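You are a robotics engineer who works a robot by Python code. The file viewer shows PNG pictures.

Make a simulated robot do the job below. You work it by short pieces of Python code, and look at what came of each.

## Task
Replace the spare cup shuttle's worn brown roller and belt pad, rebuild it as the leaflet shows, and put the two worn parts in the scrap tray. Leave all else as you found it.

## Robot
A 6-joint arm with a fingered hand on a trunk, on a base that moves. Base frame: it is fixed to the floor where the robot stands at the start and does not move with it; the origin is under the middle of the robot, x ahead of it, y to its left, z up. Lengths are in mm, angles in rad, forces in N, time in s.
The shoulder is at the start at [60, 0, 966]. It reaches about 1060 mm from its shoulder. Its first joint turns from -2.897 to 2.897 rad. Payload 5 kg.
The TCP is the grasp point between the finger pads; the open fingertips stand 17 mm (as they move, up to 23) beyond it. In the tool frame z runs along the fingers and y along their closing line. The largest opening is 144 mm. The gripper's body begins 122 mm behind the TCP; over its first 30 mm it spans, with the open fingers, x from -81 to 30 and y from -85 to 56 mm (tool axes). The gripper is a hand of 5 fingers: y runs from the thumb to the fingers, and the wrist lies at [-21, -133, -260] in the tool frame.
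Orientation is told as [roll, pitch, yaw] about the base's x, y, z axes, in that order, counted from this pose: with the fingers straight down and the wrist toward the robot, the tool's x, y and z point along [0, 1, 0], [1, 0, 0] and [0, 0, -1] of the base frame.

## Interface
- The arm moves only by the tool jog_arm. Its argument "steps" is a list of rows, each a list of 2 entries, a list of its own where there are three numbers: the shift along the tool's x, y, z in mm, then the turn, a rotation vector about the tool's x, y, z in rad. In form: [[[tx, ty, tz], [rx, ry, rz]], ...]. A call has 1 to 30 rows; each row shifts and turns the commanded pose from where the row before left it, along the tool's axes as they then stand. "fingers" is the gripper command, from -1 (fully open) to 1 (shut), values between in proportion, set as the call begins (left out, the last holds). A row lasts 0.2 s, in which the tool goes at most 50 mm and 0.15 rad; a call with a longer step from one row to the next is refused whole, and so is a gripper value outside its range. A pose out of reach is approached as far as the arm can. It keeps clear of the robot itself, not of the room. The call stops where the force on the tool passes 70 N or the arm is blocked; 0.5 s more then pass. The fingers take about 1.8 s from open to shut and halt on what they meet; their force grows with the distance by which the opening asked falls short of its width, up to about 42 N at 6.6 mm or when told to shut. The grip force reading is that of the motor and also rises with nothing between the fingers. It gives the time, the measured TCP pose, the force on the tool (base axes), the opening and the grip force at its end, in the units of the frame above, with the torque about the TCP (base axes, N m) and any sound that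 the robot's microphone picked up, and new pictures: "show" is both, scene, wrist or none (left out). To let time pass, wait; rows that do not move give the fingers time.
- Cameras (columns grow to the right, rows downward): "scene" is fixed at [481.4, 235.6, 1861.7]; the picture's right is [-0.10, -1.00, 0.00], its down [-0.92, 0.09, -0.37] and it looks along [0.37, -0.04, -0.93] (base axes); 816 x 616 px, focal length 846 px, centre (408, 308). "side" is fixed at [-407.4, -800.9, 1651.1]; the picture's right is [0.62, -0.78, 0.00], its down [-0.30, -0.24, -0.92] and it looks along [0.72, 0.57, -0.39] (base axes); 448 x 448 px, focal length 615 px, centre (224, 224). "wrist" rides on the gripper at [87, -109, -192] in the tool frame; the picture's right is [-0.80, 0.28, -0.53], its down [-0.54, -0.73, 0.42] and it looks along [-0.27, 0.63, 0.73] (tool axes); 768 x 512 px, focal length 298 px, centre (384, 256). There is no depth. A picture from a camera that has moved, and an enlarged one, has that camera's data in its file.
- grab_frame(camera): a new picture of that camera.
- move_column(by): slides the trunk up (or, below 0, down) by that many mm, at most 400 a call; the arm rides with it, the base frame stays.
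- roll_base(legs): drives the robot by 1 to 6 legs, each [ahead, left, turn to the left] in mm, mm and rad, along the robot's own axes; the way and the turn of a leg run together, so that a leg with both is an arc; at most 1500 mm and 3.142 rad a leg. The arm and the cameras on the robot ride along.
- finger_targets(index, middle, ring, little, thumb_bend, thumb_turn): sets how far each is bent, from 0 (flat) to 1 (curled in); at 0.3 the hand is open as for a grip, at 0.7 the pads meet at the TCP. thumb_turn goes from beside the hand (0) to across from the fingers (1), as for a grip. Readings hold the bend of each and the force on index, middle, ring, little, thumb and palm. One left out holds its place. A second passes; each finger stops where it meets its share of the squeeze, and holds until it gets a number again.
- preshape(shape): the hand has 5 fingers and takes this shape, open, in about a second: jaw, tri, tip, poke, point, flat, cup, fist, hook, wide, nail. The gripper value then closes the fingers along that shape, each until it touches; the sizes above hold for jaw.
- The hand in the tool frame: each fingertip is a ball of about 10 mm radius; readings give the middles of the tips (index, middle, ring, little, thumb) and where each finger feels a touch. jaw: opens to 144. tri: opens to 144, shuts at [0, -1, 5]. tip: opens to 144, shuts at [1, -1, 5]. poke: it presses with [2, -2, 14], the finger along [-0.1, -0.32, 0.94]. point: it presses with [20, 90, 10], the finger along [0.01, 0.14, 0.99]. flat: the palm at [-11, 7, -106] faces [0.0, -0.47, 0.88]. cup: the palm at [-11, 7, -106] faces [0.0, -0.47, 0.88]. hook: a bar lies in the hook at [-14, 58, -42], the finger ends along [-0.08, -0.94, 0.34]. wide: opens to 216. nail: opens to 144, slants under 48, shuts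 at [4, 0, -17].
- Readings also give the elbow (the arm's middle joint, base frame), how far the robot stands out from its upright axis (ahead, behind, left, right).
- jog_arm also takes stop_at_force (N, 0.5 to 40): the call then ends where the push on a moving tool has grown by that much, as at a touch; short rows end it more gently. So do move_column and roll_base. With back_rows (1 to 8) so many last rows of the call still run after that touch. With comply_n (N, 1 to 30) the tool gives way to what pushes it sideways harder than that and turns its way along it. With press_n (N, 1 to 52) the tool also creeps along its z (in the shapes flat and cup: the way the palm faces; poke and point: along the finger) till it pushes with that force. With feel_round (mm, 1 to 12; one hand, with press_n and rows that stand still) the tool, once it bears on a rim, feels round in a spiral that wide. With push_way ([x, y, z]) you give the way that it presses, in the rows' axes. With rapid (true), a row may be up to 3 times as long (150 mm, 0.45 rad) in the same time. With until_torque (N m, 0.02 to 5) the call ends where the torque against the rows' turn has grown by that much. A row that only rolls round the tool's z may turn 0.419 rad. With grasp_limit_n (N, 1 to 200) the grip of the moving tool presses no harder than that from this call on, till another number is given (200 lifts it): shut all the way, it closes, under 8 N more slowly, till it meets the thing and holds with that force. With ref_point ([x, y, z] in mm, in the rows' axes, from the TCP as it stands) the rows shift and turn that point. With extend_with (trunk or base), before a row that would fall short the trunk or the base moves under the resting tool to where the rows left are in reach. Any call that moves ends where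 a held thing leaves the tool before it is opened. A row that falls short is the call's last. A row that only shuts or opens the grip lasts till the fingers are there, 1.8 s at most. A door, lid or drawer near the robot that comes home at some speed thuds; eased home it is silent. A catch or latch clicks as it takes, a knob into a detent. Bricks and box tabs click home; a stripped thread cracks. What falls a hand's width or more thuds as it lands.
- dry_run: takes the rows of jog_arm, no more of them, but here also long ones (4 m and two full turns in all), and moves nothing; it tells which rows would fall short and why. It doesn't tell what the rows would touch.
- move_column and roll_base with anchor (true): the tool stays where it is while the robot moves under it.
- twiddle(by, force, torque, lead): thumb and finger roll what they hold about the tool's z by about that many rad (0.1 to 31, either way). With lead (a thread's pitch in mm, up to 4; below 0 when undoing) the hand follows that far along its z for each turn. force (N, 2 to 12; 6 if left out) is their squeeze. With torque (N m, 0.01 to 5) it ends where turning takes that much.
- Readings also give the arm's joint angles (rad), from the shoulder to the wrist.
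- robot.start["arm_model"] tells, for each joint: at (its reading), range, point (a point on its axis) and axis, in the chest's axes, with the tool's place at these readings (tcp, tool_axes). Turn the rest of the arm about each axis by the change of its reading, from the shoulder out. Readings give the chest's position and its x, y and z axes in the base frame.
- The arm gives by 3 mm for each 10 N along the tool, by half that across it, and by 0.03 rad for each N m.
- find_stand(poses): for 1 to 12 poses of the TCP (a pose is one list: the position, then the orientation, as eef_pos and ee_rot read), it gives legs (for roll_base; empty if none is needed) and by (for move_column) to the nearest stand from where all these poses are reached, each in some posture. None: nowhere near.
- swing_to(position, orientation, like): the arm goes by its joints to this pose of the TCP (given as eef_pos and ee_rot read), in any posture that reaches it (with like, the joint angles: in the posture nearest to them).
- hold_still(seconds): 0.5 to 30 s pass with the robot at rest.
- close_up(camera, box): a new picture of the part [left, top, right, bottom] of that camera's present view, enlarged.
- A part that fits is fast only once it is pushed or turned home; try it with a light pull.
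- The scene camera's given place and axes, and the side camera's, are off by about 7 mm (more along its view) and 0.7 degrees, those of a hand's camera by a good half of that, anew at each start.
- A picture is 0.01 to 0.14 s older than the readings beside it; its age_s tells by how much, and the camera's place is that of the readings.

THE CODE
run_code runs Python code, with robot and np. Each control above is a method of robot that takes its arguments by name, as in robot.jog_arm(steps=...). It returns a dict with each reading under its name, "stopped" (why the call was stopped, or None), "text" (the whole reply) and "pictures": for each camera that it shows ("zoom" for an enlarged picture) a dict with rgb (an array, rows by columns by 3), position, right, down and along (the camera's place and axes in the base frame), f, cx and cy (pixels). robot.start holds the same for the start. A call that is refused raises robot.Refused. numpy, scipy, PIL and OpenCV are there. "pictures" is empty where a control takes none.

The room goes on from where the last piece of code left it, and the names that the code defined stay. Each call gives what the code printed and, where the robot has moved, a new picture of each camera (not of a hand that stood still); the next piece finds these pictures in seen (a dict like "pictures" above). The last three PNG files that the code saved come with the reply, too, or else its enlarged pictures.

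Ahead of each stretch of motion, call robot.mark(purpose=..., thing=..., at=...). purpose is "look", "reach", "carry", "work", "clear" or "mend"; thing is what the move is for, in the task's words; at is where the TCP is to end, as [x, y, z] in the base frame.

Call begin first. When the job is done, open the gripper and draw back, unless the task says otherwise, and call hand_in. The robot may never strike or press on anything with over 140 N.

Request:
begin()

```text
The code runs in /workdir/runs/start0.
time_s: 0.0
eef_pos: [462.1, 348.3, 1099.8]
ee_rot: [-0.002, 0.0, 0.0]
force: [0.6, -0.9, -0.6]
ft_torque: [-0.02, -0.01, -0.03]
gripper_width: 143.7
grip_force: 0.1
shape: jaw
bend: [0.3, 0.3, 0.3, 0.3, 0.3, 0.97]
finger forces: [0.1, 0.0, 0.1, 0.0, 0.0, 0.1]
fingertips: [[9.6, 80.0, 5.4], [-15.8, 82.5, 6.1], [-39.4, 83.6, 0.5], [-61.4, 80.3, -25.8], [0.7, -82.5, 3.1]]
joint angles: [-0.881, -0.079, 0.0, 1.649, -0.922, 1.393, 0.593]
elbow: [65.2, 7.5, 1320.6]
trunk travel left (down, up): [-375.0, 215.0]
robot x, y, heading: [-0.5, 1.4, 0.001]
stands out: [569.0, 319.0, 453.0, 319.0]
chest position: [-0.4, 0.7, 965.5]
chest axes: [[1.0, 0.0, -0.0004], [0.0, 1.0, -0.0012], [0.0004, 0.0012, 1.0]]
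at 0 s; pictures: scene, wrist, side
```

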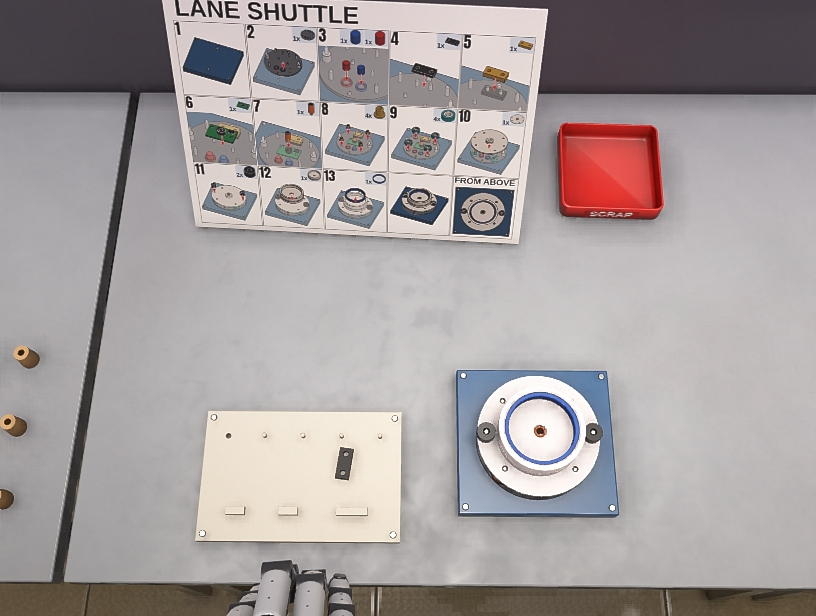

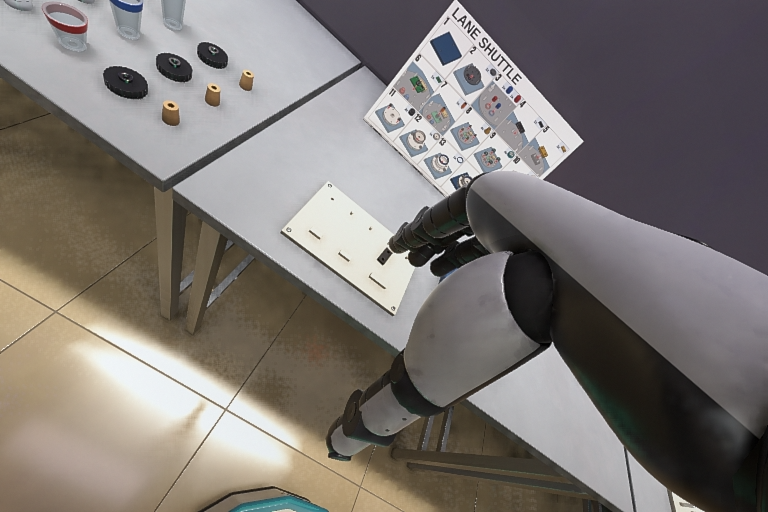

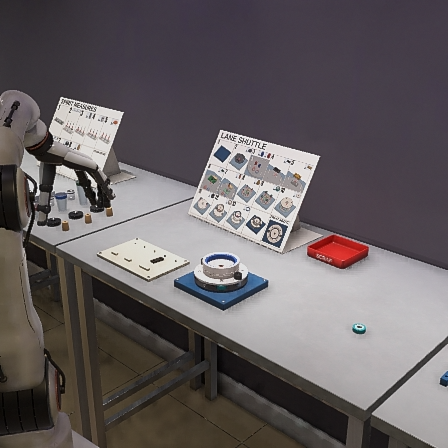

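```python
from PIL import Image
import numpy as np
def save(r, name, key='zoom'):
    p=r['pictures'][key]
    Image.fromarray(np.asarray(p['rgb']).astype(np.uint8)).save(name)
    return p
print(robot.start.keys())
print(robot.start['arm_model'])
r=robot.close_up(camera='scene', box=[160,0,360,130]); p=save(r,'a.png'); print(p['rgb'].shape, r['text'])
r=robot.close_up(camera='scene', box=[350,0,550,130]); save(r,'b.png')
r=robot.close_up(camera='scene', box=[175,90,375,245]); save(r,'c.png')
```

```text
dict_keys(['stopped', 'text', 'time_s', 'eef_pos', 'ee_rot', 'force', 'ft_torque', 'gripper_width', 'grip_force', 'shape', 'bend', 'finger forces', 'fingertips', 'joint angles', 'elbow', 'trunk travel left (down, up)', 'robot x, y, heading', 'stands out', 'chest position', 'chest axes', 'pictures', 'arm_model'])
{'at': [-0.88174, -0.07854, 0.0, 1.64969, -0.92241, 1.39277, 0.59289], 'range': [[-2.86234, 2.86234], [-1.46608, 2.05949], [0.0, 0.0], [0.03491, 2.56563], [-2.86234, 2.86234], [-2.86234, 2.86234], [-3.00197, 3.00197]], 'point': [[59.7, -0.9, -171.4], [59.6, -1.1, 0.3], [54.3, -7.7, 106.0], [66.7, 7.1, 356.0], [150.1, 108.4, 395.2], [327.5, 323.8, 395.4], [369.6, 323.9, 339.5]], 'axis': [[0.0004, 0.0012, -1.0], [-0.7719, 0.6358, 0.0005], [0.0, 0.0, 0.0], [-0.7719, 0.6358, 0.0005], [0.6358, 0.7719, 0.0007], [-0.0856, 0.7191, -0.6896], [0.6018, 0.0013, -0.7987]], 'slides': [False, False, False, False, False, False, False], 'tcp': [460.8, 345.5, 135.3], 'tool_axes': [[-0.0002, 1.0, 0.0015], [1.0, 0.0002, 0.0], [0.0, 0.0015, -1.0]]}
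(616, 816, 3) 4.08 times; it has an f, cx and cy of its own
at 0 s; pictures: a.png, b.png, c.png
```

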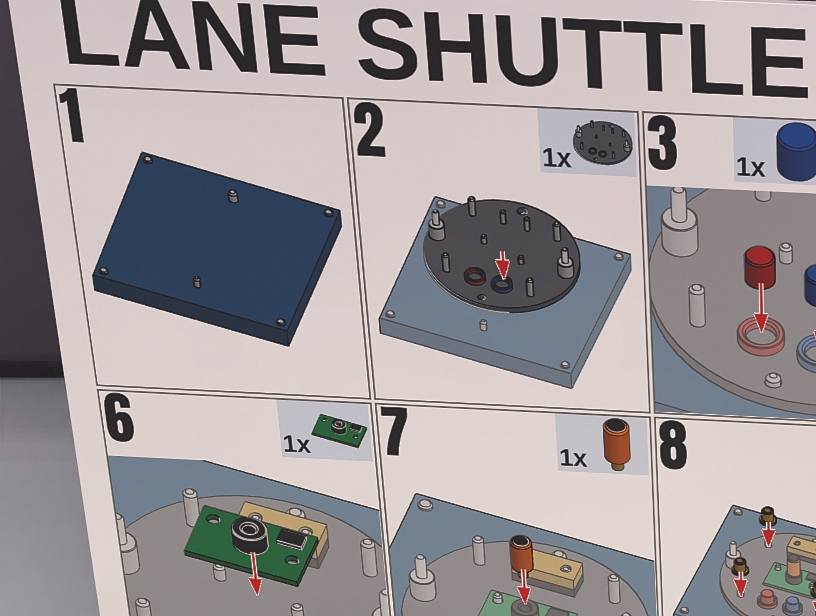

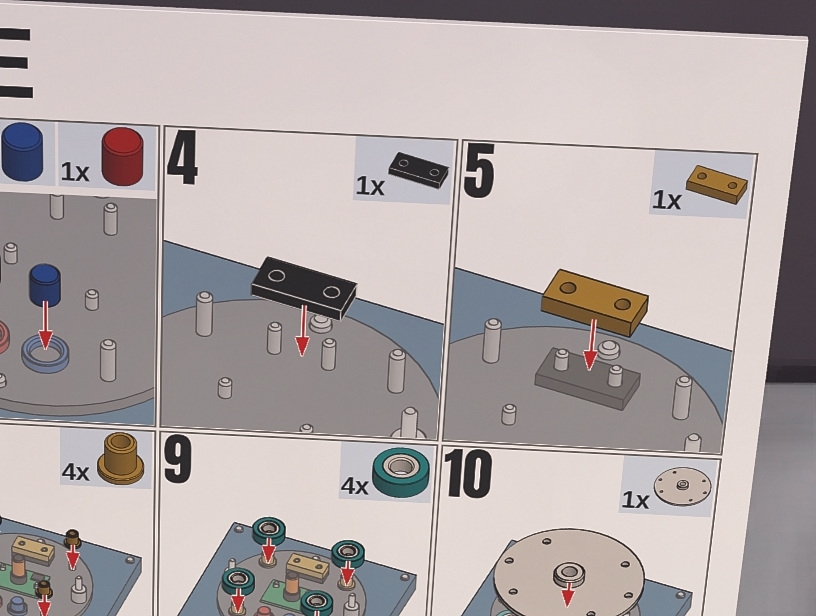

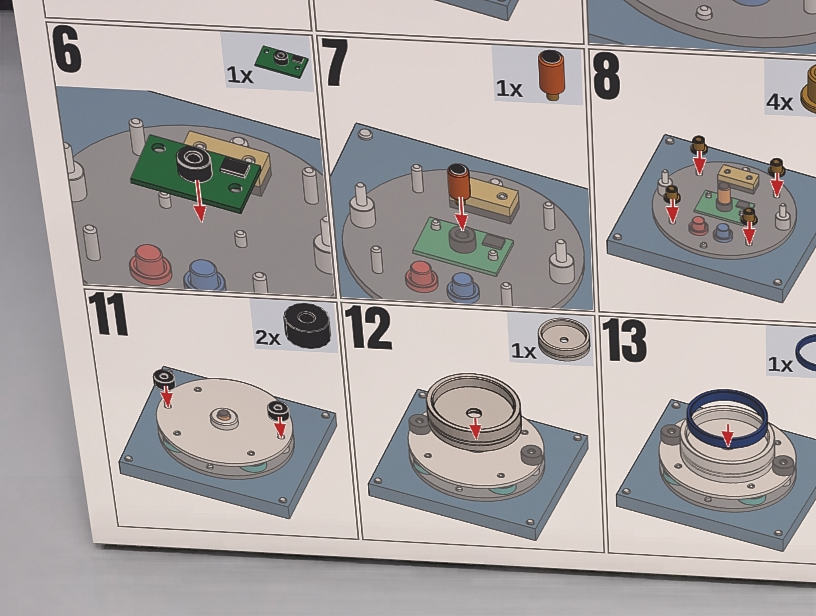

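```python
r=robot.close_up(camera='scene', box=[350,100,540,245]); save(r,'a.png')
r=robot.close_up(camera='scene', box=[440,360,640,525]); save(r,'b.png')
r=robot.close_up(camera='scene', box=[190,395,410,555]); save(r,'c.png')
```

```text
at 0 s; pictures: a.png, b.png, c.png
```

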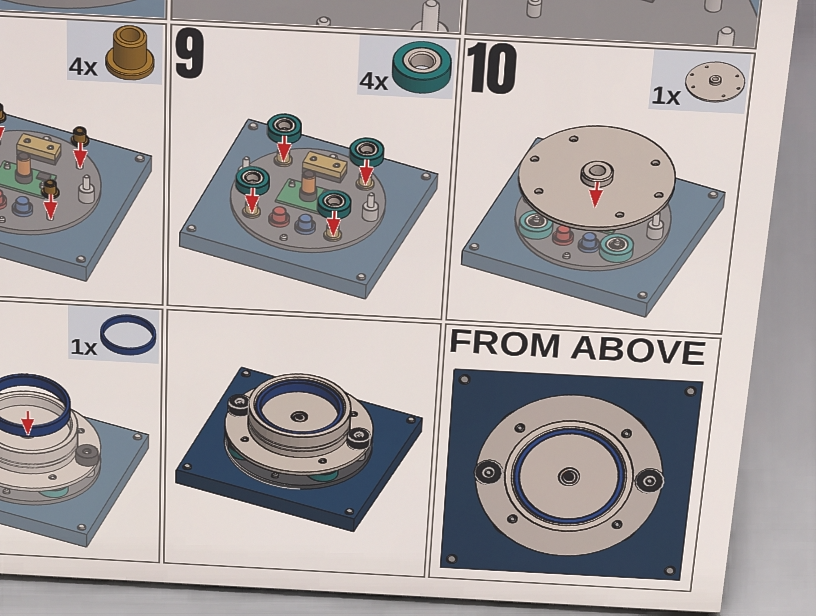

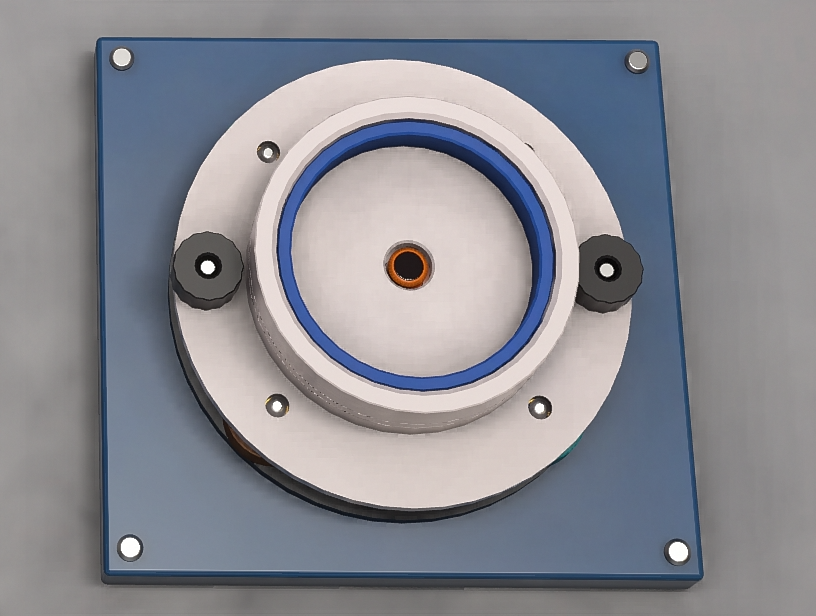

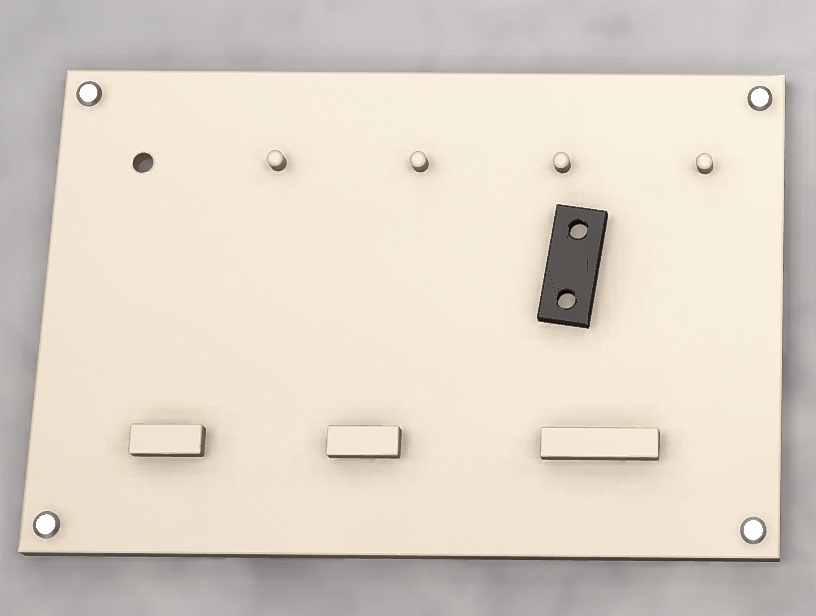

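```python
r=robot.close_up(camera='side', box=[170,225,275,330]); save(r,'a.png')
r=robot.close_up(camera='side', box=[95,215,195,315]); save(r,'b.png')
r=robot.close_up(camera='side', box=[320,290,400,370]); save(r,'c.png')
```

```text
at 0 s; pictures: a.png, b.png, c.png
```

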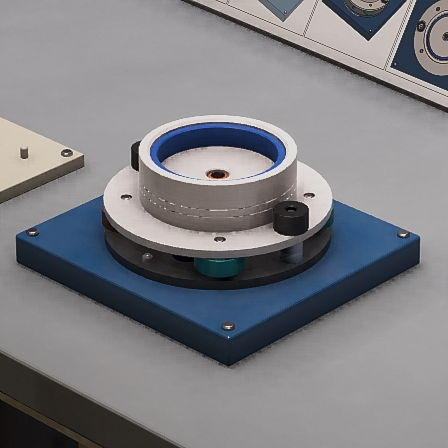

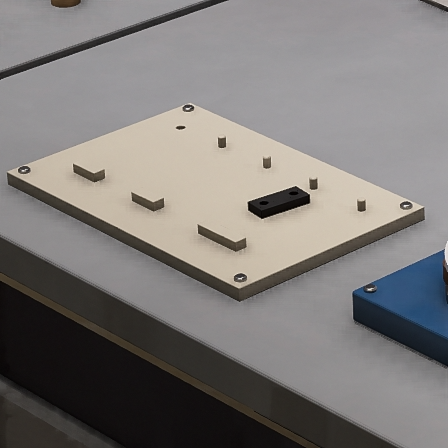

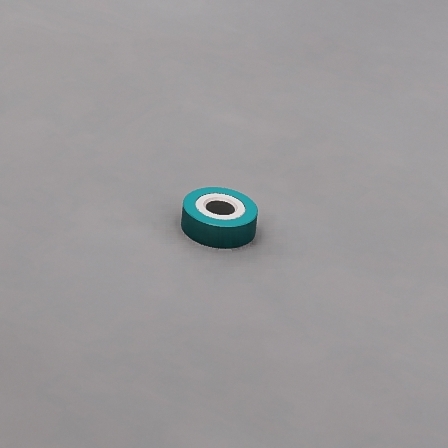

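```python
r=robot.close_up(camera='scene', box=[240,15,390,110]); save(r,'a.png')
r=robot.close_up(camera='scene', box=[315,100,455,180]); save(r,'b.png')
r=robot.close_up(camera='scene', box=[390,105,525,240]); save(r,'c.png')
```

```text
at 0 s; pictures: a.png, b.png, c.png
```

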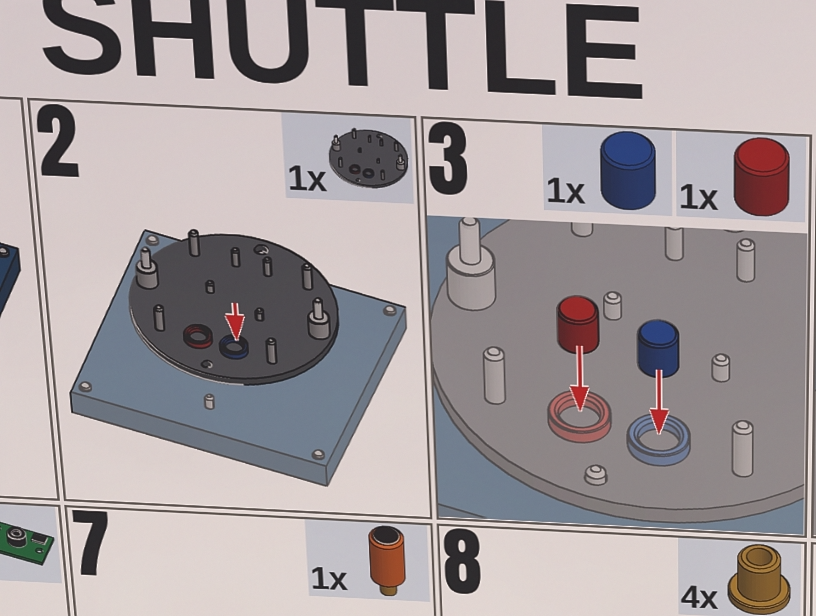

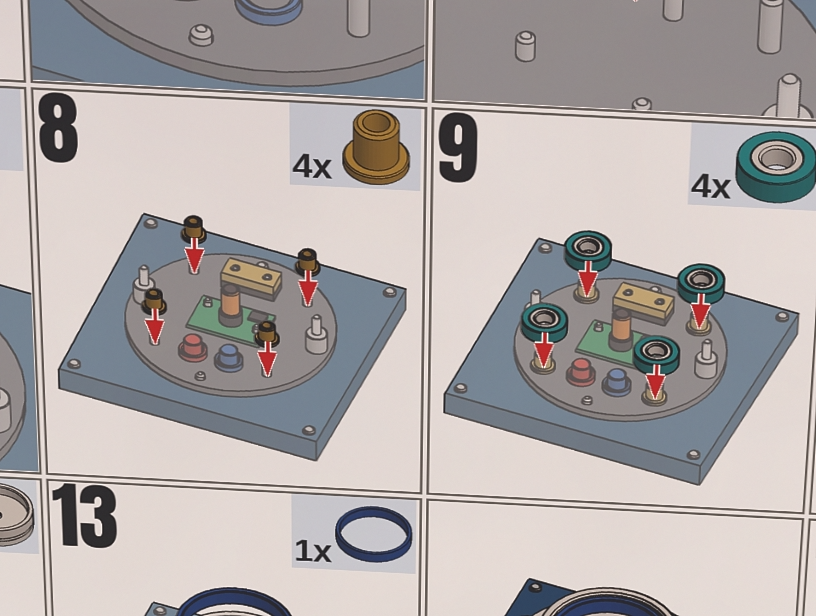

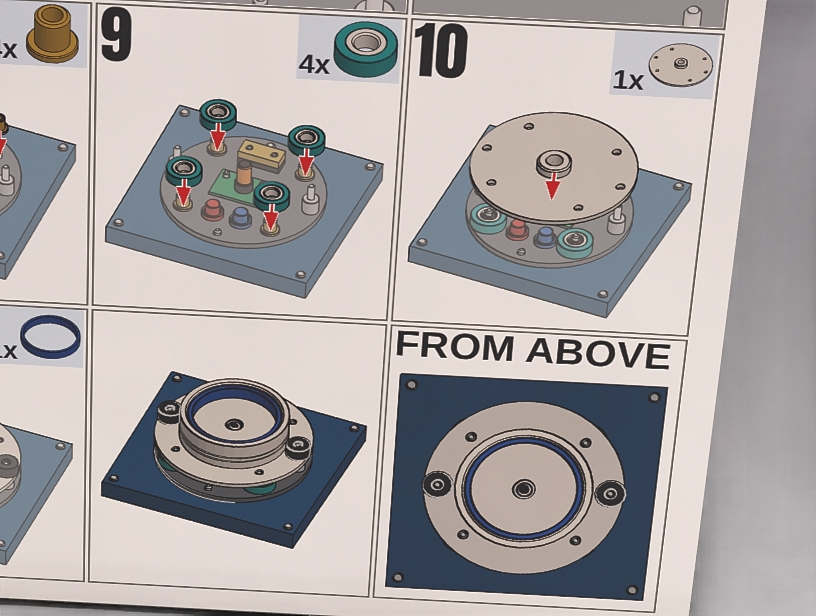

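```python
r=robot.close_up(camera='scene', box=[190,160,326,235]); save(r,'a.png')
r=robot.close_up(camera='side', box=[185,235,260,310]); save(r,'b.png')
r=robot.close_up(camera='side', box=[290,200,448,448]); save(r,'c.png')
```

```text
at 0 s; pictures: a.png, b.png, c.png
```

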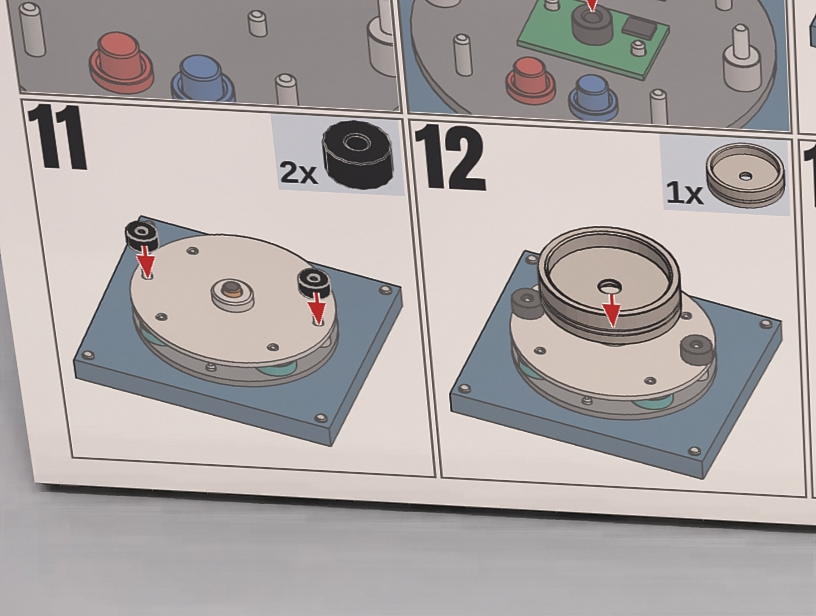

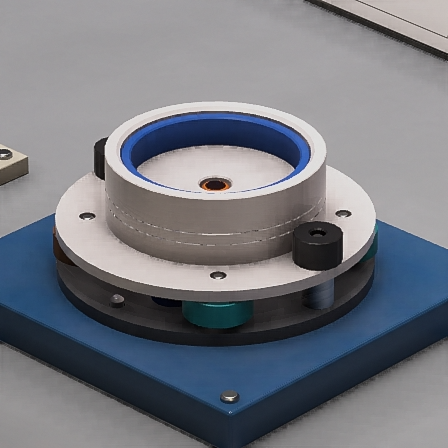

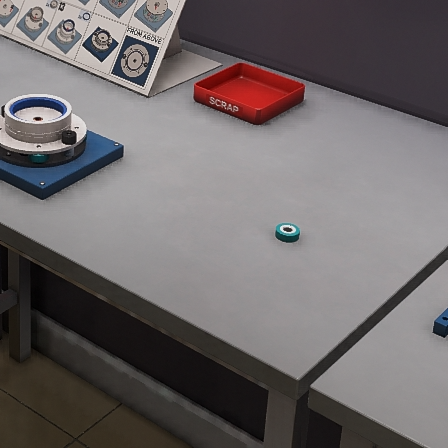

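```python
import numpy as np, cv2
from scipy.spatial.transform import Rotation as Rot
from scipy.optimize import least_squares
np.set_printoptions(precision=2, suppress=True, linewidth=160)
S0=robot.start['pictures']
for k,p in S0.items():
    print(k,{a:(np.round(b,4).tolist() if a!='rgb' else b.shape) for a,b in p.items()})
def ray(p,u,v):
    d=np.array(p['along'])+np.array(p['right'])*(u-p['cx'])/p['f']+np.array(p['down'])*(v-p['cy'])/p['f']
    return np.array(p['position'],float), d/np.linalg.norm(d)
def onz(p,u,v,z):
    o,d=ray(p,u,v); return o+d*(z-o[2])/d[2]
def proj(p,X):
    X=np.asarray(X,float)-np.array(p['position'])
    z=X@np.array(p['along'])
    return np.stack([p['cx']+p['f']*(X@np.array(p['right']))/z, p['cy']+p['f']*(X@np.array(p['down']))/z],-1)
def tri(rays):
    A=np.zeros((3,3));b=np.zeros(3)
    for o,d in rays:
        M=np.eye(3)-np.outer(d,d);A+=M;b+=M@o
    X=np.linalg.solve(A,b)
    return X,[float(np.linalg.norm(np.cross(X-o,d))) for o,d in rays]
def zoom(cam,box,name=None):
    r=robot.close_up(camera=cam,box=box); p=r['pictures']['zoom']
    if name: Image.fromarray(np.asarray(p['rgb']).astype(np.uint8)).save(name)
    return p
zs=zoom('scene',[440,360,640,525]); zb=zoom('scene',[190,395,410,555])
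ys=zoom('side',[170,225,275,330]); yb=zoom('side',[95,215,195,315]); yr=zoom('side',[320,290,400,370])
print({a:b for a,b in zs.items() if a!='rgb'})
pairs={'base FL':((zs,130,547),(ys,32,232)),'base FR':((zs,678,551),(ys,228,326)),'base BR':((zs,637,61),(ys,404,234)),
'knobR':((zs,606,269),(ys,291,208)),'centre':((zs,408,265),(ys,217,174)),'holeFR':((zs,540,407),(ys,220,239)),'holeFL':((zs,277,405),(ys,126,197)),
'brd FL':((zb,46,524),(yb,24,170)),'brd FR':((zb,753,530),(yb,240,278)),'brd BR':((zb,760,98),(yb,406,205)),'brd BL':((zb,89,93),(yb,188,107)),
'padh1':((zb,578,229),(yb,294,193)),'padh2':((zb,566,299),(yb,263,203))}
for k,(a,b) in pairs.items():
    print(k,*tri([ray(*a),ray(*b)]))
import os
for f in ['a.png','b.png','c.png']: os.remove(f)
```

```text
scene {'position': [481.4, 235.6, 1861.7], 'right': [-0.0992, -0.9951, 0.0], 'down': [-0.9226, 0.092, -0.3746], 'along': [0.3728, -0.0372, -0.9272], 'f': 846.2, 'cx': 408.0, 'cy': 308.0, 'age_s': 0.043, 'rgb': (616, 816, 3)}
wrist {'position': [352.7, 435.5, 1291.5], 'right': [0.2844, -0.7962, 0.5341], 'down': [-0.7252, -0.5431, -0.4233], 'along': [0.6271, -0.2669, -0.7319], 'f': 297.6, 'cx': 384.0, 'cy': 256.0, 'age_s': 0.031, 'rgb': (512, 768, 3)}
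side {'position': [-407.4, -800.9, 1651.1], 'right': [0.6199, -0.7846, 0.0], 'down': [-0.3047, -0.2407, -0.9215], 'along': [0.7231, 0.5713, -0.3883], 'f': 615.4, 'cx': 224.0, 'cy': 224.0, 'age_s': 0.028, 'rgb': (448, 448, 3)}
{'position': array([ 481.4,  235.6, 1861.7]), 'right': array([-0.1, -1. ,  0. ]), 'down': array([-0.92,  0.09, -0.37]), 'along': array([ 0.37, -0.04, -0.93]), 'f': 3159.2, 'cx': -84.8, 'cy': -194.1, 'age_s': 0.043}
base FL [619.9  159.24 907.06] [2.9250286331171105, 2.9250286331172157]
base FR [603.18  -3.17 907.93] [1.9971363128427986, 1.9971363128426667]
base BR [754.01 -18.66 908.64] [2.2707194851694186, 2.27071948516962]
knobR [681.23  11.98 945.75] [1.9661073249329786, 1.966107324932938]
centre [687.24  70.76 947.31] [2.7660460051876865, 2.7660460051876394]
holeFR [645.07  35.69 932.71] [2.1370536298165925, 2.1370536298167067]
holeFL [652.97 112.96 932.18] [2.724371031649638, 2.7243710316496226]
brd FL [620.51 454.41 894.1 ] [4.586585847746646, 4.586585847746646]
brd FR [598.64 242.47 895.24] [3.175441073358385, 3.1754410733584333]
brd BR [729.65 228.3  896.92] [3.606463885004045, 3.606463885003883]
brd BL [751.2  439.48 896.58] [5.081726385912878, 5.08172638591292]
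padh1 [692.93 288.11 900.91] [3.651270219143802, 3.651270219143717]
padh2 [671.56 293.53 900.62] [3.959074316562197, 3.959074316562098]
at 0 s; pictures: 019_zoom.png, 020_zoom.png, 021_zoom.png
```

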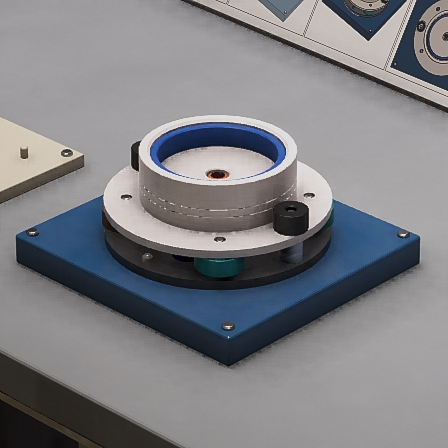

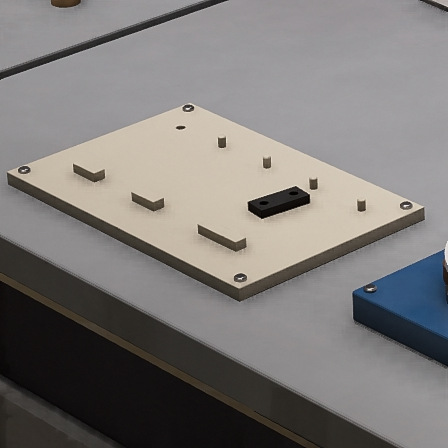

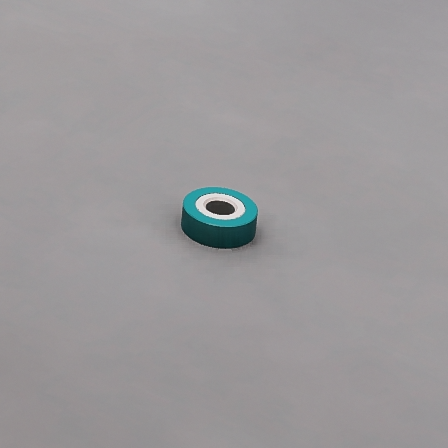

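```python
w1=zoom('wrist',[270,170,450,325],'a.png')
w2=zoom('wrist',[310,380,410,480],'b.png')
s3=zoom('scene',[210,520,370,616],'c.png')
sc=S0['scene']; sd=S0['side']
for n,uv in dict(trayFL=(560,208),trayFR=(663,210),trayBR=(657,125),trayBL=(559,123)).items(): print(n,onz(sc,*uv,912))
print('roller',onz(yr,220,207,897))
print('leaf',onz(sc,196,227,888),onz(sc,519,243,888))
print('edge',onz(sc,400,586,888),onz(sc,800,588,888))
```

```text
trayFL [980.5   -8.37 912.  ]
trayFR [ 964.68 -138.05  912.  ]
trayBR [1090.97 -157.11  912.  ]
trayBL [1106.97  -28.29  912.  ]
roller [ 716.36 -302.46  897.  ]
leaf [1012.27  457.68  888.  ] [948.14  46.16 888.  ]
edge [546.89 237.85 888.  ] [ 501.38 -197.67  888.  ]
at 0 s; pictures: a.png, b.png, c.png
```

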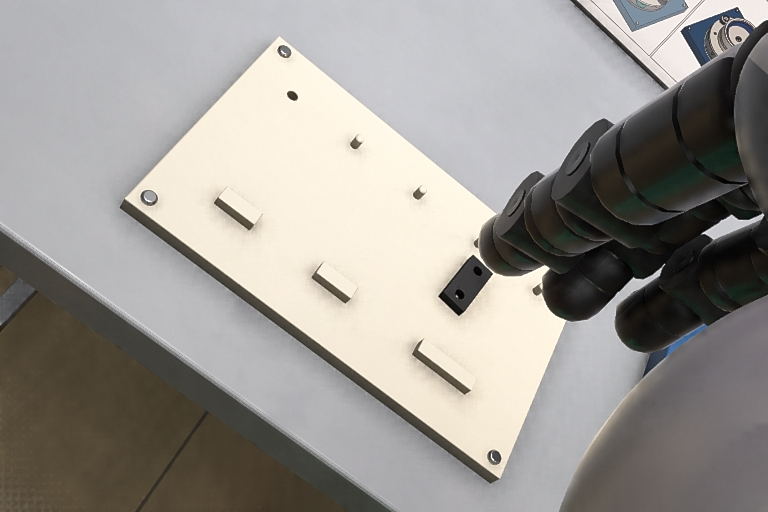

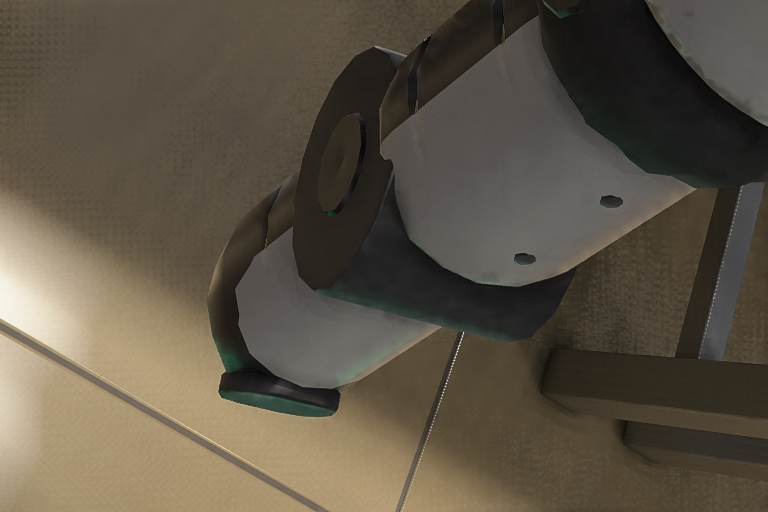

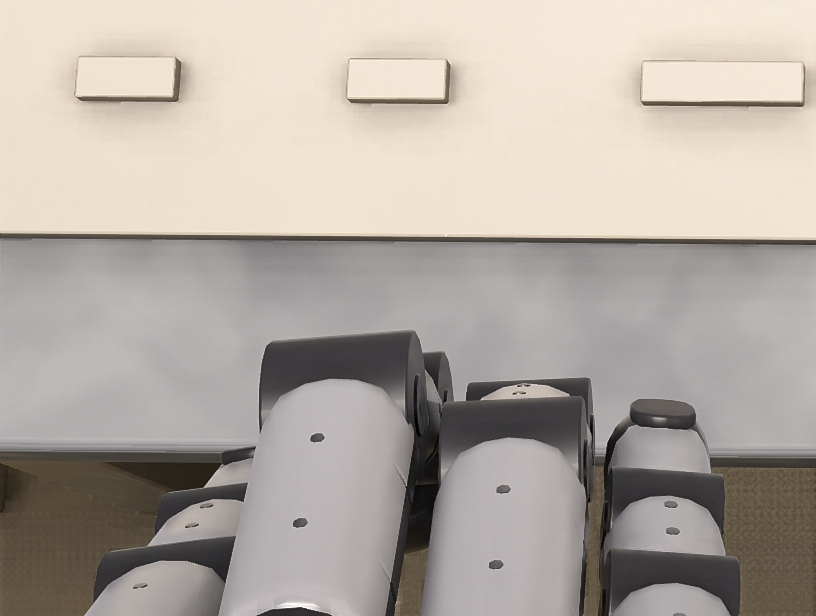

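```python
R0=np.array([[0,1,0],[1,0,0],[0,0,-1]],float).T  # columns: tool x,y,z in base
def Rof(rpy): return Rot.from_euler('xyz',rpy).as_matrix()@R0
def rpy_of(R): return Rot.from_matrix(R@R0.T).as_euler('xyz')
st=robot.start
def cur(): return np.array(st['eef_pos'],float), Rof(st['ee_rot'])
def onerow(p0,Ra,p1,Rb):
    return [(Ra.T@(np.array(p1)-p0)).tolist(), Rot.from_matrix(Ra.T@Rb).as_rotvec().tolist()]
p0,Ra=cur()
for n,(p,r) in dict(sh=([687,71,935],[0,0,-0.1]),sh2=([687,71,935],[0,0,1.47]),sh3=([687,71,935],[0,0,-1.67]),tray=([1010,-70,915],[0,0,-0.1]),tray2=([1010,-70,915],[0,-0.3,-0.1]),rol=([716,-302,895],[0,0,-0.3]),pad=([682,291,897],[0,0,1.3]),pad2=([682,291,897],[0,0,-1.8]),pk=([850,200,900],[0,0,-0.1]),pk2=([690,-130,900],[0,0,-0.1])).items():
    d=robot.dry_run(steps=[onerow(p0,Ra,p,Rof(r))])
    print(n,d['text'])
print(robot.find_stand(poses=[[687,71,935,0,0,-0.1],[1010,-70,915,0,0,-0.1],[716,-302,895,0,0,-0.3],[682,291,897,0,0,1.3]])['text'])
for f in ['a.png','b.png','c.png']: os.remove(f)
```

```text
sh every row is in reach
fingertips at the last pose, as now bent (base frame): [[768.0, 71.0, 930.0], [766.0, 46.0, 929.0], [765.0, 23.0, 935.0], [760.0, 1.0, 961.0], [604.0, 78.0, 932.0]]
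sh2 every row is in reach
fingertips at the last pose, as now bent (base frame): [[685.0, 151.0, 930.0], [710.0, 150.0, 929.0], [733.0, 149.0, 935.0], [755.0, 143.0, 961.0], [678.0, -13.0, 932.0]]
sh3 every row is in reach
fingertips at the last pose, as now bent (base frame): [[687.0, -12.0, 930.0], [662.0, -10.0, 929.0], [639.0, -9.0, 935.0], [618.0, -4.0, 961.0], [694.0, 152.0, 932.0]]
tray would fall short: row 1 (row 1: the arm is stretched; short by 110.0 mm and 0.017 rad; no clear posture reaches the last pose from here; it does with the base 200.0 mm ahead and 0.0 to the left; it does with the tool turned by [-0.052, -0.524, 0.0] rad about the base axes; with extend_with the robot looks for a place from which the rows are in reach)
fingertips at the last pose, as now bent (base frame): [[1091.0, -70.0, 909.0], [1089.0, -95.0, 908.0], [1088.0, -118.0, 914.0], [1083.0, -140.0, 940.0], [927.0, -63.0, 912.0]]
tray2 every row is in reach
fingertips at the last pose, as now bent (base frame): [[1089.0, -70.0, 934.0], [1087.0, -95.0, 933.0], [1084.0, -118.0, 939.0], [1071.0, -139.0, 963.0], [931.0, -63.0, 887.0]]
rol every row is in reach
fingertips at the last pose, as now bent (base frame): [[795.0, -318.0, 889.0], [789.0, -343.0, 888.0], [783.0, -365.0, 894.0], [774.0, -385.0, 920.0], [636.0, -278.0, 891.0]]
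pad every row is in reach
fingertips at the last pose, as now bent (base frame): [[694.0, 370.0, 893.0], [718.0, 365.0, 892.0], [741.0, 360.0, 898.0], [761.0, 351.0, 924.0], [659.0, 210.0, 894.0]]
pad2 would fall short: row 1 (row 1: joint 5 at its end (1 is at the shoulder); short by 17.0 mm and 0.105 rad; the last pose is in reach with the trunk moved by 100.0 mm; with extend_with the robot looks for a place from which the rows are in reach)
fingertips at the last pose, as now bent (base frame): [[671.0, 209.0, 892.0], [647.0, 214.0, 891.0], [624.0, 218.0, 897.0], [604.0, 226.0, 923.0], [700.0, 371.0, 895.0]]
pk every row is in reach
fingertips at the last pose, as now bent (base frame): [[931.0, 200.0, 895.0], [929.0, 175.0, 894.0], [928.0, 152.0, 900.0], [923.0, 130.0, 926.0], [766.0, 207.0, 897.0]]
pk2 every row is in reach
fingertips at the last pose, as now bent (base frame): [[771.0, -130.0, 894.0], [769.0, -155.0, 893.0], [768.0, -178.0, 899.0], [763.0, -200.0, 925.0], [607.0, -123.0, 896.0]]
legs: [[225.0, 0.0, 0.0]]
by: 100.0
at 0 s; pictures: scene, wrist, side
```

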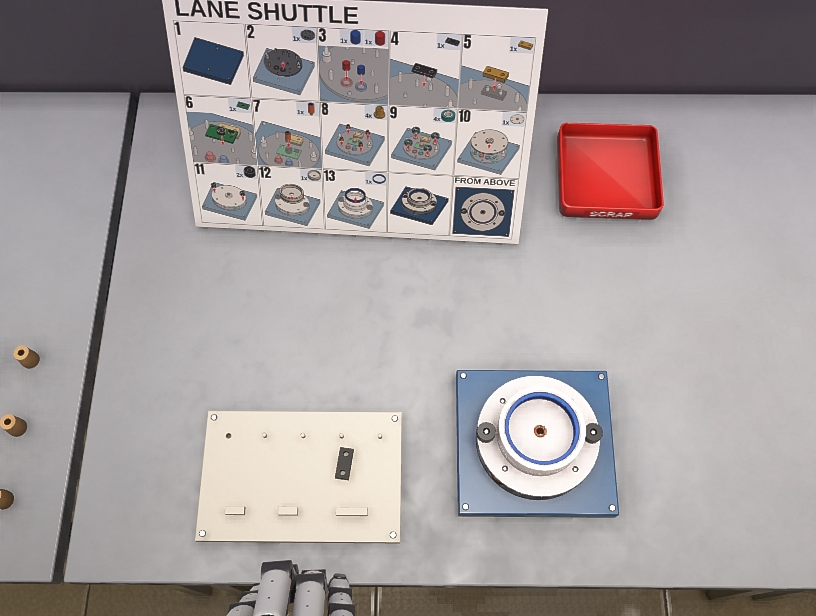

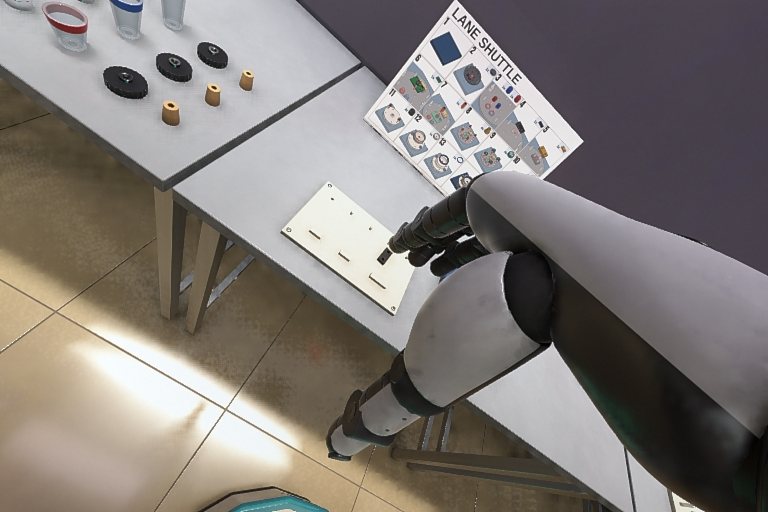

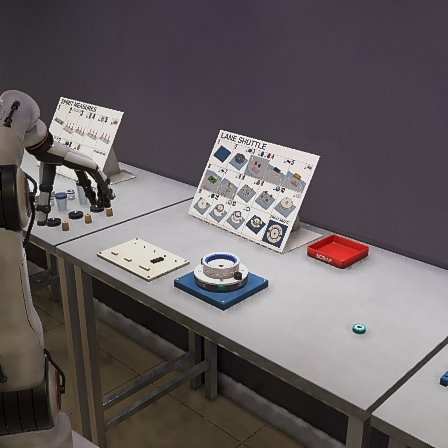

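```python
import copy, time
REF={}
def zc(cam,X,name=None,k=6,pic=None):
    """zoom about a 3D point (given camera data)"""
    p=pic or robot.grab_frame(camera=cam)['pictures'][cam]
    H,W=p['rgb'].shape[:2]
    u,v=proj(p,X); w=W/k/2; h=H/k/2
    u=min(max(u,w),W-w); v=min(max(v,h),H-h)
    z=zoom(cam,[float(u-w),float(v-h),float(u+w),float(v+h)],name); z['cam']=cam
    return z
P0={'bFL':[619.9,159.2,907],'bFR':[603.2,-3.2,908],'bBR':[754,-18.7,908.6],'bBL':[770.5,143.8,908],
'pFL':[620.5,454.4,895],'pFR':[598.6,242.5,895],'pBR':[729.6,228.3,896],'pBL':[751.2,439.5,896]}
fs=robot.grab_frame(camera='scene')['pictures']['scene']; fd=robot.grab_frame(camera='side')['pictures']['side']; fw=robot.grab_frame(camera='wrist')['pictures']['wrist']
print({a:repr(b) for a,b in fw.items() if a!='rgb'})
def sheet(items,name,r=40,s=3,cols=6):
    tiles=[]
    for lab,p,uv in items:
        img=np.asarray(p['rgb']).astype(np.uint8); u,v=int(round(uv[0])),int(round(uv[1]))
        pad=cv2.copyMakeBorder(img,r+200,r+200,r+200,r+200,cv2.BORDER_CONSTANT)
        t=pad[v+200:v+200+2*r,u+200:u+200+2*r]
        t=cv2.resize(t,None,fx=s,fy=s,interpolation=cv2.INTER_CUBIC)
        c=((uv[0]-u+r)*s,(uv[1]-v+r)*s)
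        cv2.drawMarker(t,(int(round(c[0]-0.5)),int(round(c[1]-0.5))),(255,0,0),cv2.MARKER_CROSS,10,1)
        cv2.putText(t,lab,(2,14),cv2.FONT_HERSHEY_SIMPLEX,0.45,(255,255,0),1)
        tiles.append(t)
    while len(tiles)%cols: tiles.append(np.zeros_like(tiles[0]))
    Image.fromarray(np.vstack([np.hstack(tiles[i:i+cols]) for i in range(0,len(tiles),cols)])).save(name)
items=[]
for n,X in P0.items():
    for cam,f in (('scene',fs),('side',fd),('wrist',fw)):
        if cam=='wrist' and n not in('pFL','pFR','pBL'): continue
        z=zc(cam,X,pic=f); REF[(n,cam)]=z
        items.append((n+' '+cam,z,proj(z,X)))
REF['sh_scene']=zc('scene',[687,71,935],pic=fs); REF['sh_side']=zc('side',[687,71,935],pic=fd)
REF['pad_scene']=zc('scene',[682,291,900],pic=fs); REF['pad_side']=zc('side',[682,291,900],pic=fd); REF['pad_wrist']=zc('wrist',[682,291,900],pic=fw)
REF['rol_side']=zc('side',[716,-302,897],pic=fd)
sheet(items,'a.png',r=50,s=2,cols=5)
```

```text
{'position': 'array([ 352.7,  435.5, 1291.5])', 'right': 'array([ 0.28, -0.8 ,  0.53])', 'down': 'array([-0.73, -0.54, -0.42])', 'along': 'array([ 0.63, -0.27, -0.73])', 'f': '297.6', 'cx': '384.0', 'cy': '256.0', 'age_s': '0.031'}
at 0 s; pictures: a.png
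```

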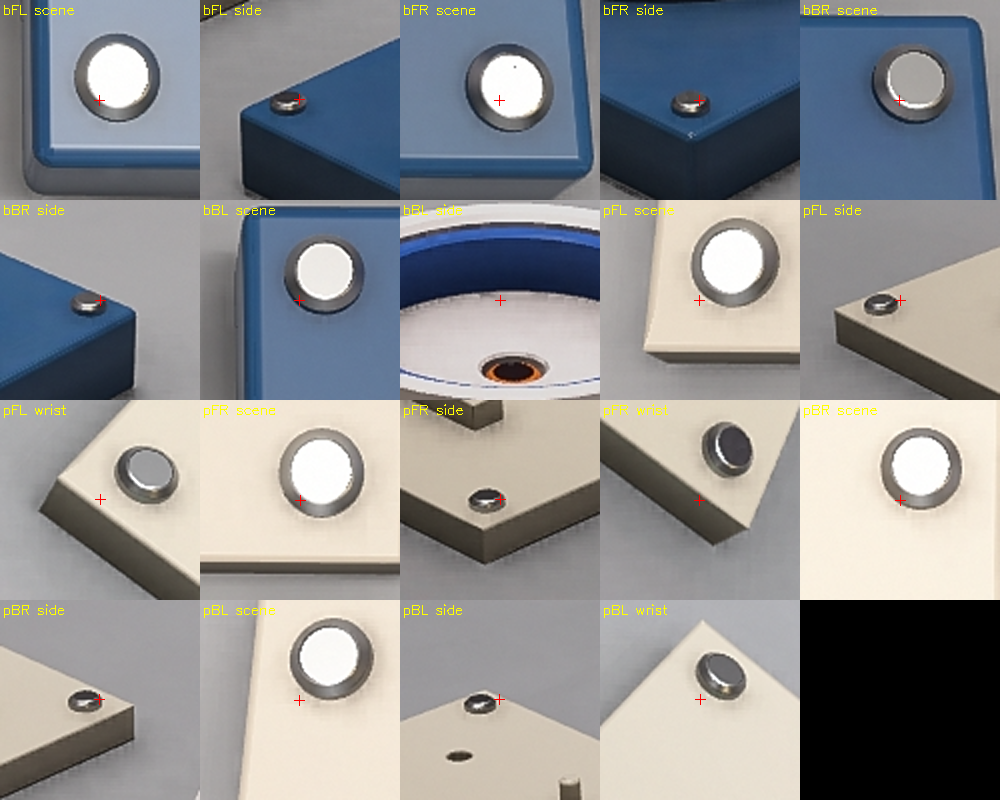

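```python
OBS=[]  # (name, camdata, u, v, sigma_px)
def camonly(p): return {k:(np.array(v,float) if k in('position','right','down','along') else v) for k,v in p.items() if k!='rgb'}
def addobs(n,p,u,v,s=1.0): OBS.append((n,camonly(p),float(u),float(v),s))
def from_sheet(items,picks,r,s,cols):
    out=[]
    for i,pk in picks.items():
        lab,p,uv=items[i]
        tx=pk[0]-(i%cols)*2*r*s+0.5; ty=pk[1]-(i//cols)*2*r*s+0.5
        out.append((lab,p,int(round(uv[0]))-r+tx/s,int(round(uv[1]))-r+ty/s))
    return out
picks={0:(118,75),1:(289,99),2:(512,85),3:(691,100),4:(916,79),5:(89,299),6:(325,269),8:(732,261),9:(881,301),10:(147,468),11:(321,471),12:(487,497),13:(733,445),14:(921,465),15:(85,698),16:(329,655),17:(480,701),18:(720,670)}
for lab,p,u,v in from_sheet(items,picks,50,2,5): addobs(lab.split()[0],p,u,v,0.8)
DEL={c:np.zeros(6) for c in('scene','side','wrist')}
PTS={k:np.array(v,float) for k,v in P0.items()}
def fix(p,D=None):
    d=(D or DEL)[p['cam']]
    M=np.stack([p['right'],p['down'],p['along']],1)
    U,_,Vt=np.linalg.svd(M); M=U@Vt
    M2=M@Rot.from_rotvec(d[3:]).as_matrix()
    q=dict(p); q['position']=np.array(p['position'])+M@d[:3]; q['right'],q['down'],q['along']=M2.T
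    return q
SAMEZ=[['bFL','bFR','bBR','bBL'],['pFL','pFR','pBR','pBL']]
PRI=[]  # (name, axis, value, sigma)
def BA(verbose=True):
    names=[n for n in PTS if any(o[0]==n for o in OBS)]
    cams=['scene','side','wrist']
    x0=np.concatenate([DEL[c] for c in cams]+[PTS[n] for n in names])
    def un(x):
        return {c:x[6*i:6*i+6] for i,c in enumerate(cams)},{n:x[18+3*i:21+3*i] for i,n in enumerate(names)}
    def res(x):
        D,P=un(x); r=[]
        for n,p,u,v,s in OBS:
            r+=list((proj(fix(p,D),P[n])-[u,v])/s)
        for c in cams:
            k=0.55 if c=='wrist' else 1
            r+=list(D[c][:3]/(np.array([4.5,4.5,8])*k))+list(D[c][3:]/(0.008*k))
        for g in SAMEZ:
            g=[n for n in g if n in P]
            if len(g)>1:
                m=np.mean([P[n][2] for n in g]); r+=[(P[n][2]-m)/0.05 for n in g]
        for n,a,val,s in PRI: r.append((P[n][a]-val)/s)
        return np.array(r)
    sol=least_squares(res,x0,x_scale=np.concatenate([[1,1,1,.002,.002,.002]*3,np.ones(3*len(names))]))
    D,P=un(sol.x); DEL.update({c:D[c].copy() for c in D}); PTS.update({n:P[n].copy() for n in P})
    C=np.linalg.pinv(sol.jac.T@sol.jac); sdv=np.sqrt(np.diag(C))
    if verbose:
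        for i,c in enumerate(cams): print(c,DEL[c][:3],np.degrees(DEL[c][3:]),'+-',sdv[6*i:6*i+3])
        for i,n in enumerate(names): print(n,PTS[n],'+-',sdv[18+3*i:21+3*i])
        rr=sol.fun[:2*len(OBS)].reshape(-1,2); print('rms',np.sqrt((rr**2).mean()),'worst',[(OBS[i][0],OBS[i][1]['cam'],i,np.round(rr[i],1).tolist()) for i in np.argsort(-np.abs(rr).max(1))[:4]])
BA()
print('cup centre',tri([ray(fix(dict(zs,cam='scene')),408,265),ray(fix(dict(ys,cam='side')),217,174)]))

# ---- motion helpers
def upd(r):
    global st
    if 'eef_pos' in r: st=r
    return r
def show(r=None,full=False):
    r=r or st
    print('t',r['time_s'],'pos',r['eef_pos'],'rot',r['ee_rot'],'F',r['force'],'T',r['ft_torque'],'w',r['gripper_width'],'gf',r['grip_force'],'stop',r['stopped'])
    print('  ff',r['finger forces'],'tips',r['fingertips'])
    if full: print(r['text'])
def plan(wps,v=38,w=0.12,acc=14,blend=40,start=None):
    """wps: list of (pos, rpy). Returns list of poses, one for each row."""
    p0,Ra=start or cur()
    P=[np.array(p0,float)]+[np.array(a,float) for a,_ in wps]
    Q=[np.zeros(3)]+[Rot.from_matrix(Rof(b)@Ra.T).as_rotvec() for _,b in wps]
    k=v/w
    X=[np.concatenate([a,b*k]) for a,b in zip(P,Q)]
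    pts=[X[0]]
    for i in range(1,len(X)-1):
        a,b,c=X[i-1],X[i],X[i+1]
        la,lc=np.linalg.norm(b-a),np.linalg.norm(c-b)
        d=min(blend,la*0.45,lc*0.45)
        s,e=b+(a-b)*d/la,b+(c-b)*d/lc
        for t in np.linspace(0,1,12): pts.append((1-t)**2*s+2*t*(1-t)*b+t*t*e)
    pts.append(X[-1]); pts=np.array(pts)
    dl=np.maximum(np.linalg.norm(np.diff(pts[:,:3],axis=0),axis=1),np.linalg.norm(np.diff(pts[:,3:],axis=0),axis=1))
    s=np.concatenate([[0],np.cumsum(dl)]); L=s[-1]
    n=1
    while True:
        sp=np.array([min(v,acc*(i+0.7),acc*(n-i-0.3)) for i in range(n)])
        if sp.sum()>=L: break
        n+=1
    ss=np.cumsum(sp)*L/sp.sum()
    out=[]
    for t in ss:
        x=np.array([np.interp(t,s,pts[:,j]) for j in range(6)])
        out.append((x[:3],Rot.from_rotvec(x[3:]/k).as_matrix()@Ra))
    return out
def rows_of(poses,start=None):
    p,R=start or cur(); rows=[]
    for q,Rq in poses:
        rows.append(onerow(p,R,q,Rq)); p,R=q,Rq
    return rows
Z0=[[0,0,0],[0,0,0]]
def go(wps,v=38,w=0.12,acc=14,blend=40,still=0,check=True,**kw):
    rows=rows_of(plan(wps,v,w,acc,blend))+[Z0]*still
    assert len(rows)<=30,len(rows)
    if check:
        t=robot.dry_run(steps=rows)['text']
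        assert t.startswith('every row'),t
    r=upd(robot.jog_arm(steps=rows,**kw)); show(r); return r
YAW=-0.1025
robot.mark(purpose='reach',thing='cup holder',at=[688,70,950])
r=upd(robot.preshape(shape='tri')); show(r,True)
r=go([([688,70,1030],[0,0,YAW])])
```

```text
scene [ 1.17 -2.51  0.63] [ 0.25 -0.33 -0.54] +- [3.53 3.65 3.85]
side [ 0.73 -1.59  2.42] [0.05 0.31 0.02] +- [3.82 3.43 7.13]
wrist [-0.91  0.88 -1.2 ] [0.11 0.07 0.32] +- [2.31 2.27 3.63]
bFL [629.66 158.51 907.18] +- [3.56 2.8  3.87]
bFR [613.93  -3.79 907.18] +- [3.51 3.07 3.87]
bBR [766.21 -18.59 907.18] +- [4.02 3.33 3.87]
bBL [781.85 143.71 907.18] +- [4.11 3.02 3.87]
pFL [628.17 452.82 896.13] +- [3.76 3.04 3.99]
pFR [607.69 241.48 896.13] +- [3.57 2.75 3.99]
pBR [740.05 228.53 896.13] +- [4.01 2.92 3.99]
pBL [760.38 439.78 896.12] +- [4.25 3.19 3.99]
rms 0.24049116835551718 worst [('pBL', 'wrist', np.int64(17), [0.6, -0.4]), ('bFL', 'side', np.int64(1), [-0.6, -0.2]), ('pFL', 'wrist', np.int64(9), [-0.2, 0.4]), ('bFR', 'side', np.int64(3), [0.4, -0.1])]
cup centre (array([698.05,  70.65, 945.81]), [0.26916722508670704, 0.26916722508675034])
t 0.9 pos [462.3, 348.6, 1100.2] rot [-0.002, 0.002, 0.0] F [0.3, -1.1, 0.5] T [0.0, -0.01, -0.01] w 143.2 gf 0.0 stop None
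  ff [0.1, 0.1, 0.1, 0.0, 0.0, 0.0] tips [[11.9, 81.0, 5.8], [-12.6, 81.6, 5.7], [-36.6, -10.6, -76.3], [-51.6, -12.0, -80.6], [0.7, -82.5, 3.1]]
time_s: 0.9
eef_pos: [462.3, 348.6, 1100.2]
ee_rot: [-0.002, 0.002, 0.0]
force: [0.3, -1.1, 0.5]
ft_torque: [0.0, -0.01, -0.01]
gripper_width: 143.2
grip_force: 0.0
shape: tri
bend: [0.3, 0.3, 0.94, 0.93, 0.31, 0.97]
finger forces: [0.1, 0.1, 0.1, 0.0, 0.0, 0.0]
fingertips: [[11.9, 81.0, 5.8], [-12.6, 81.6, 5.7], [-36.6, -10.6, -76.3], [-51.6, -12.0, -80.6], [0.7, -82.5, 3.1]]
joint angles: [-0.883, -0.077, 0.0, 1.646, -0.925, 1.396, 0.592]
elbow: [67.7, 7.2, 1322.1]
trunk travel left (down, up): [-375.0, 215.0]
robot x, y, heading: [-0.5, 1.4, 0.001]
stands out: [570.0, 319.0, 454.0, 319.0]
chest position: [-0.5, 0.7, 965.5]
chest axes: [[1.0, 0.0, -0.0003], [0.0, 1.0, -0.0012], [0.0003, 0.0012, 1.0]]
t 4.5 pos [686.0, 68.9, 1030.6] rot [0.003, 0.003, -0.099] F [0.3, -0.3, -0.5] T [0.01, -0.02, -0.02] w 143.1 gf 0.1 stop None
  ff [0.1, 0.0, 0.1, 0.0, 0.0, 0.1] tips [[11.9, 81.0, 5.8], [-12.0, 81.2, 5.9], [-35.8, -9.7, -78.3], [-51.0, -12.5, -87.5], [0.7, -82.5, 3.1]]
at 5 s; pictures: scene, wrist, side
```

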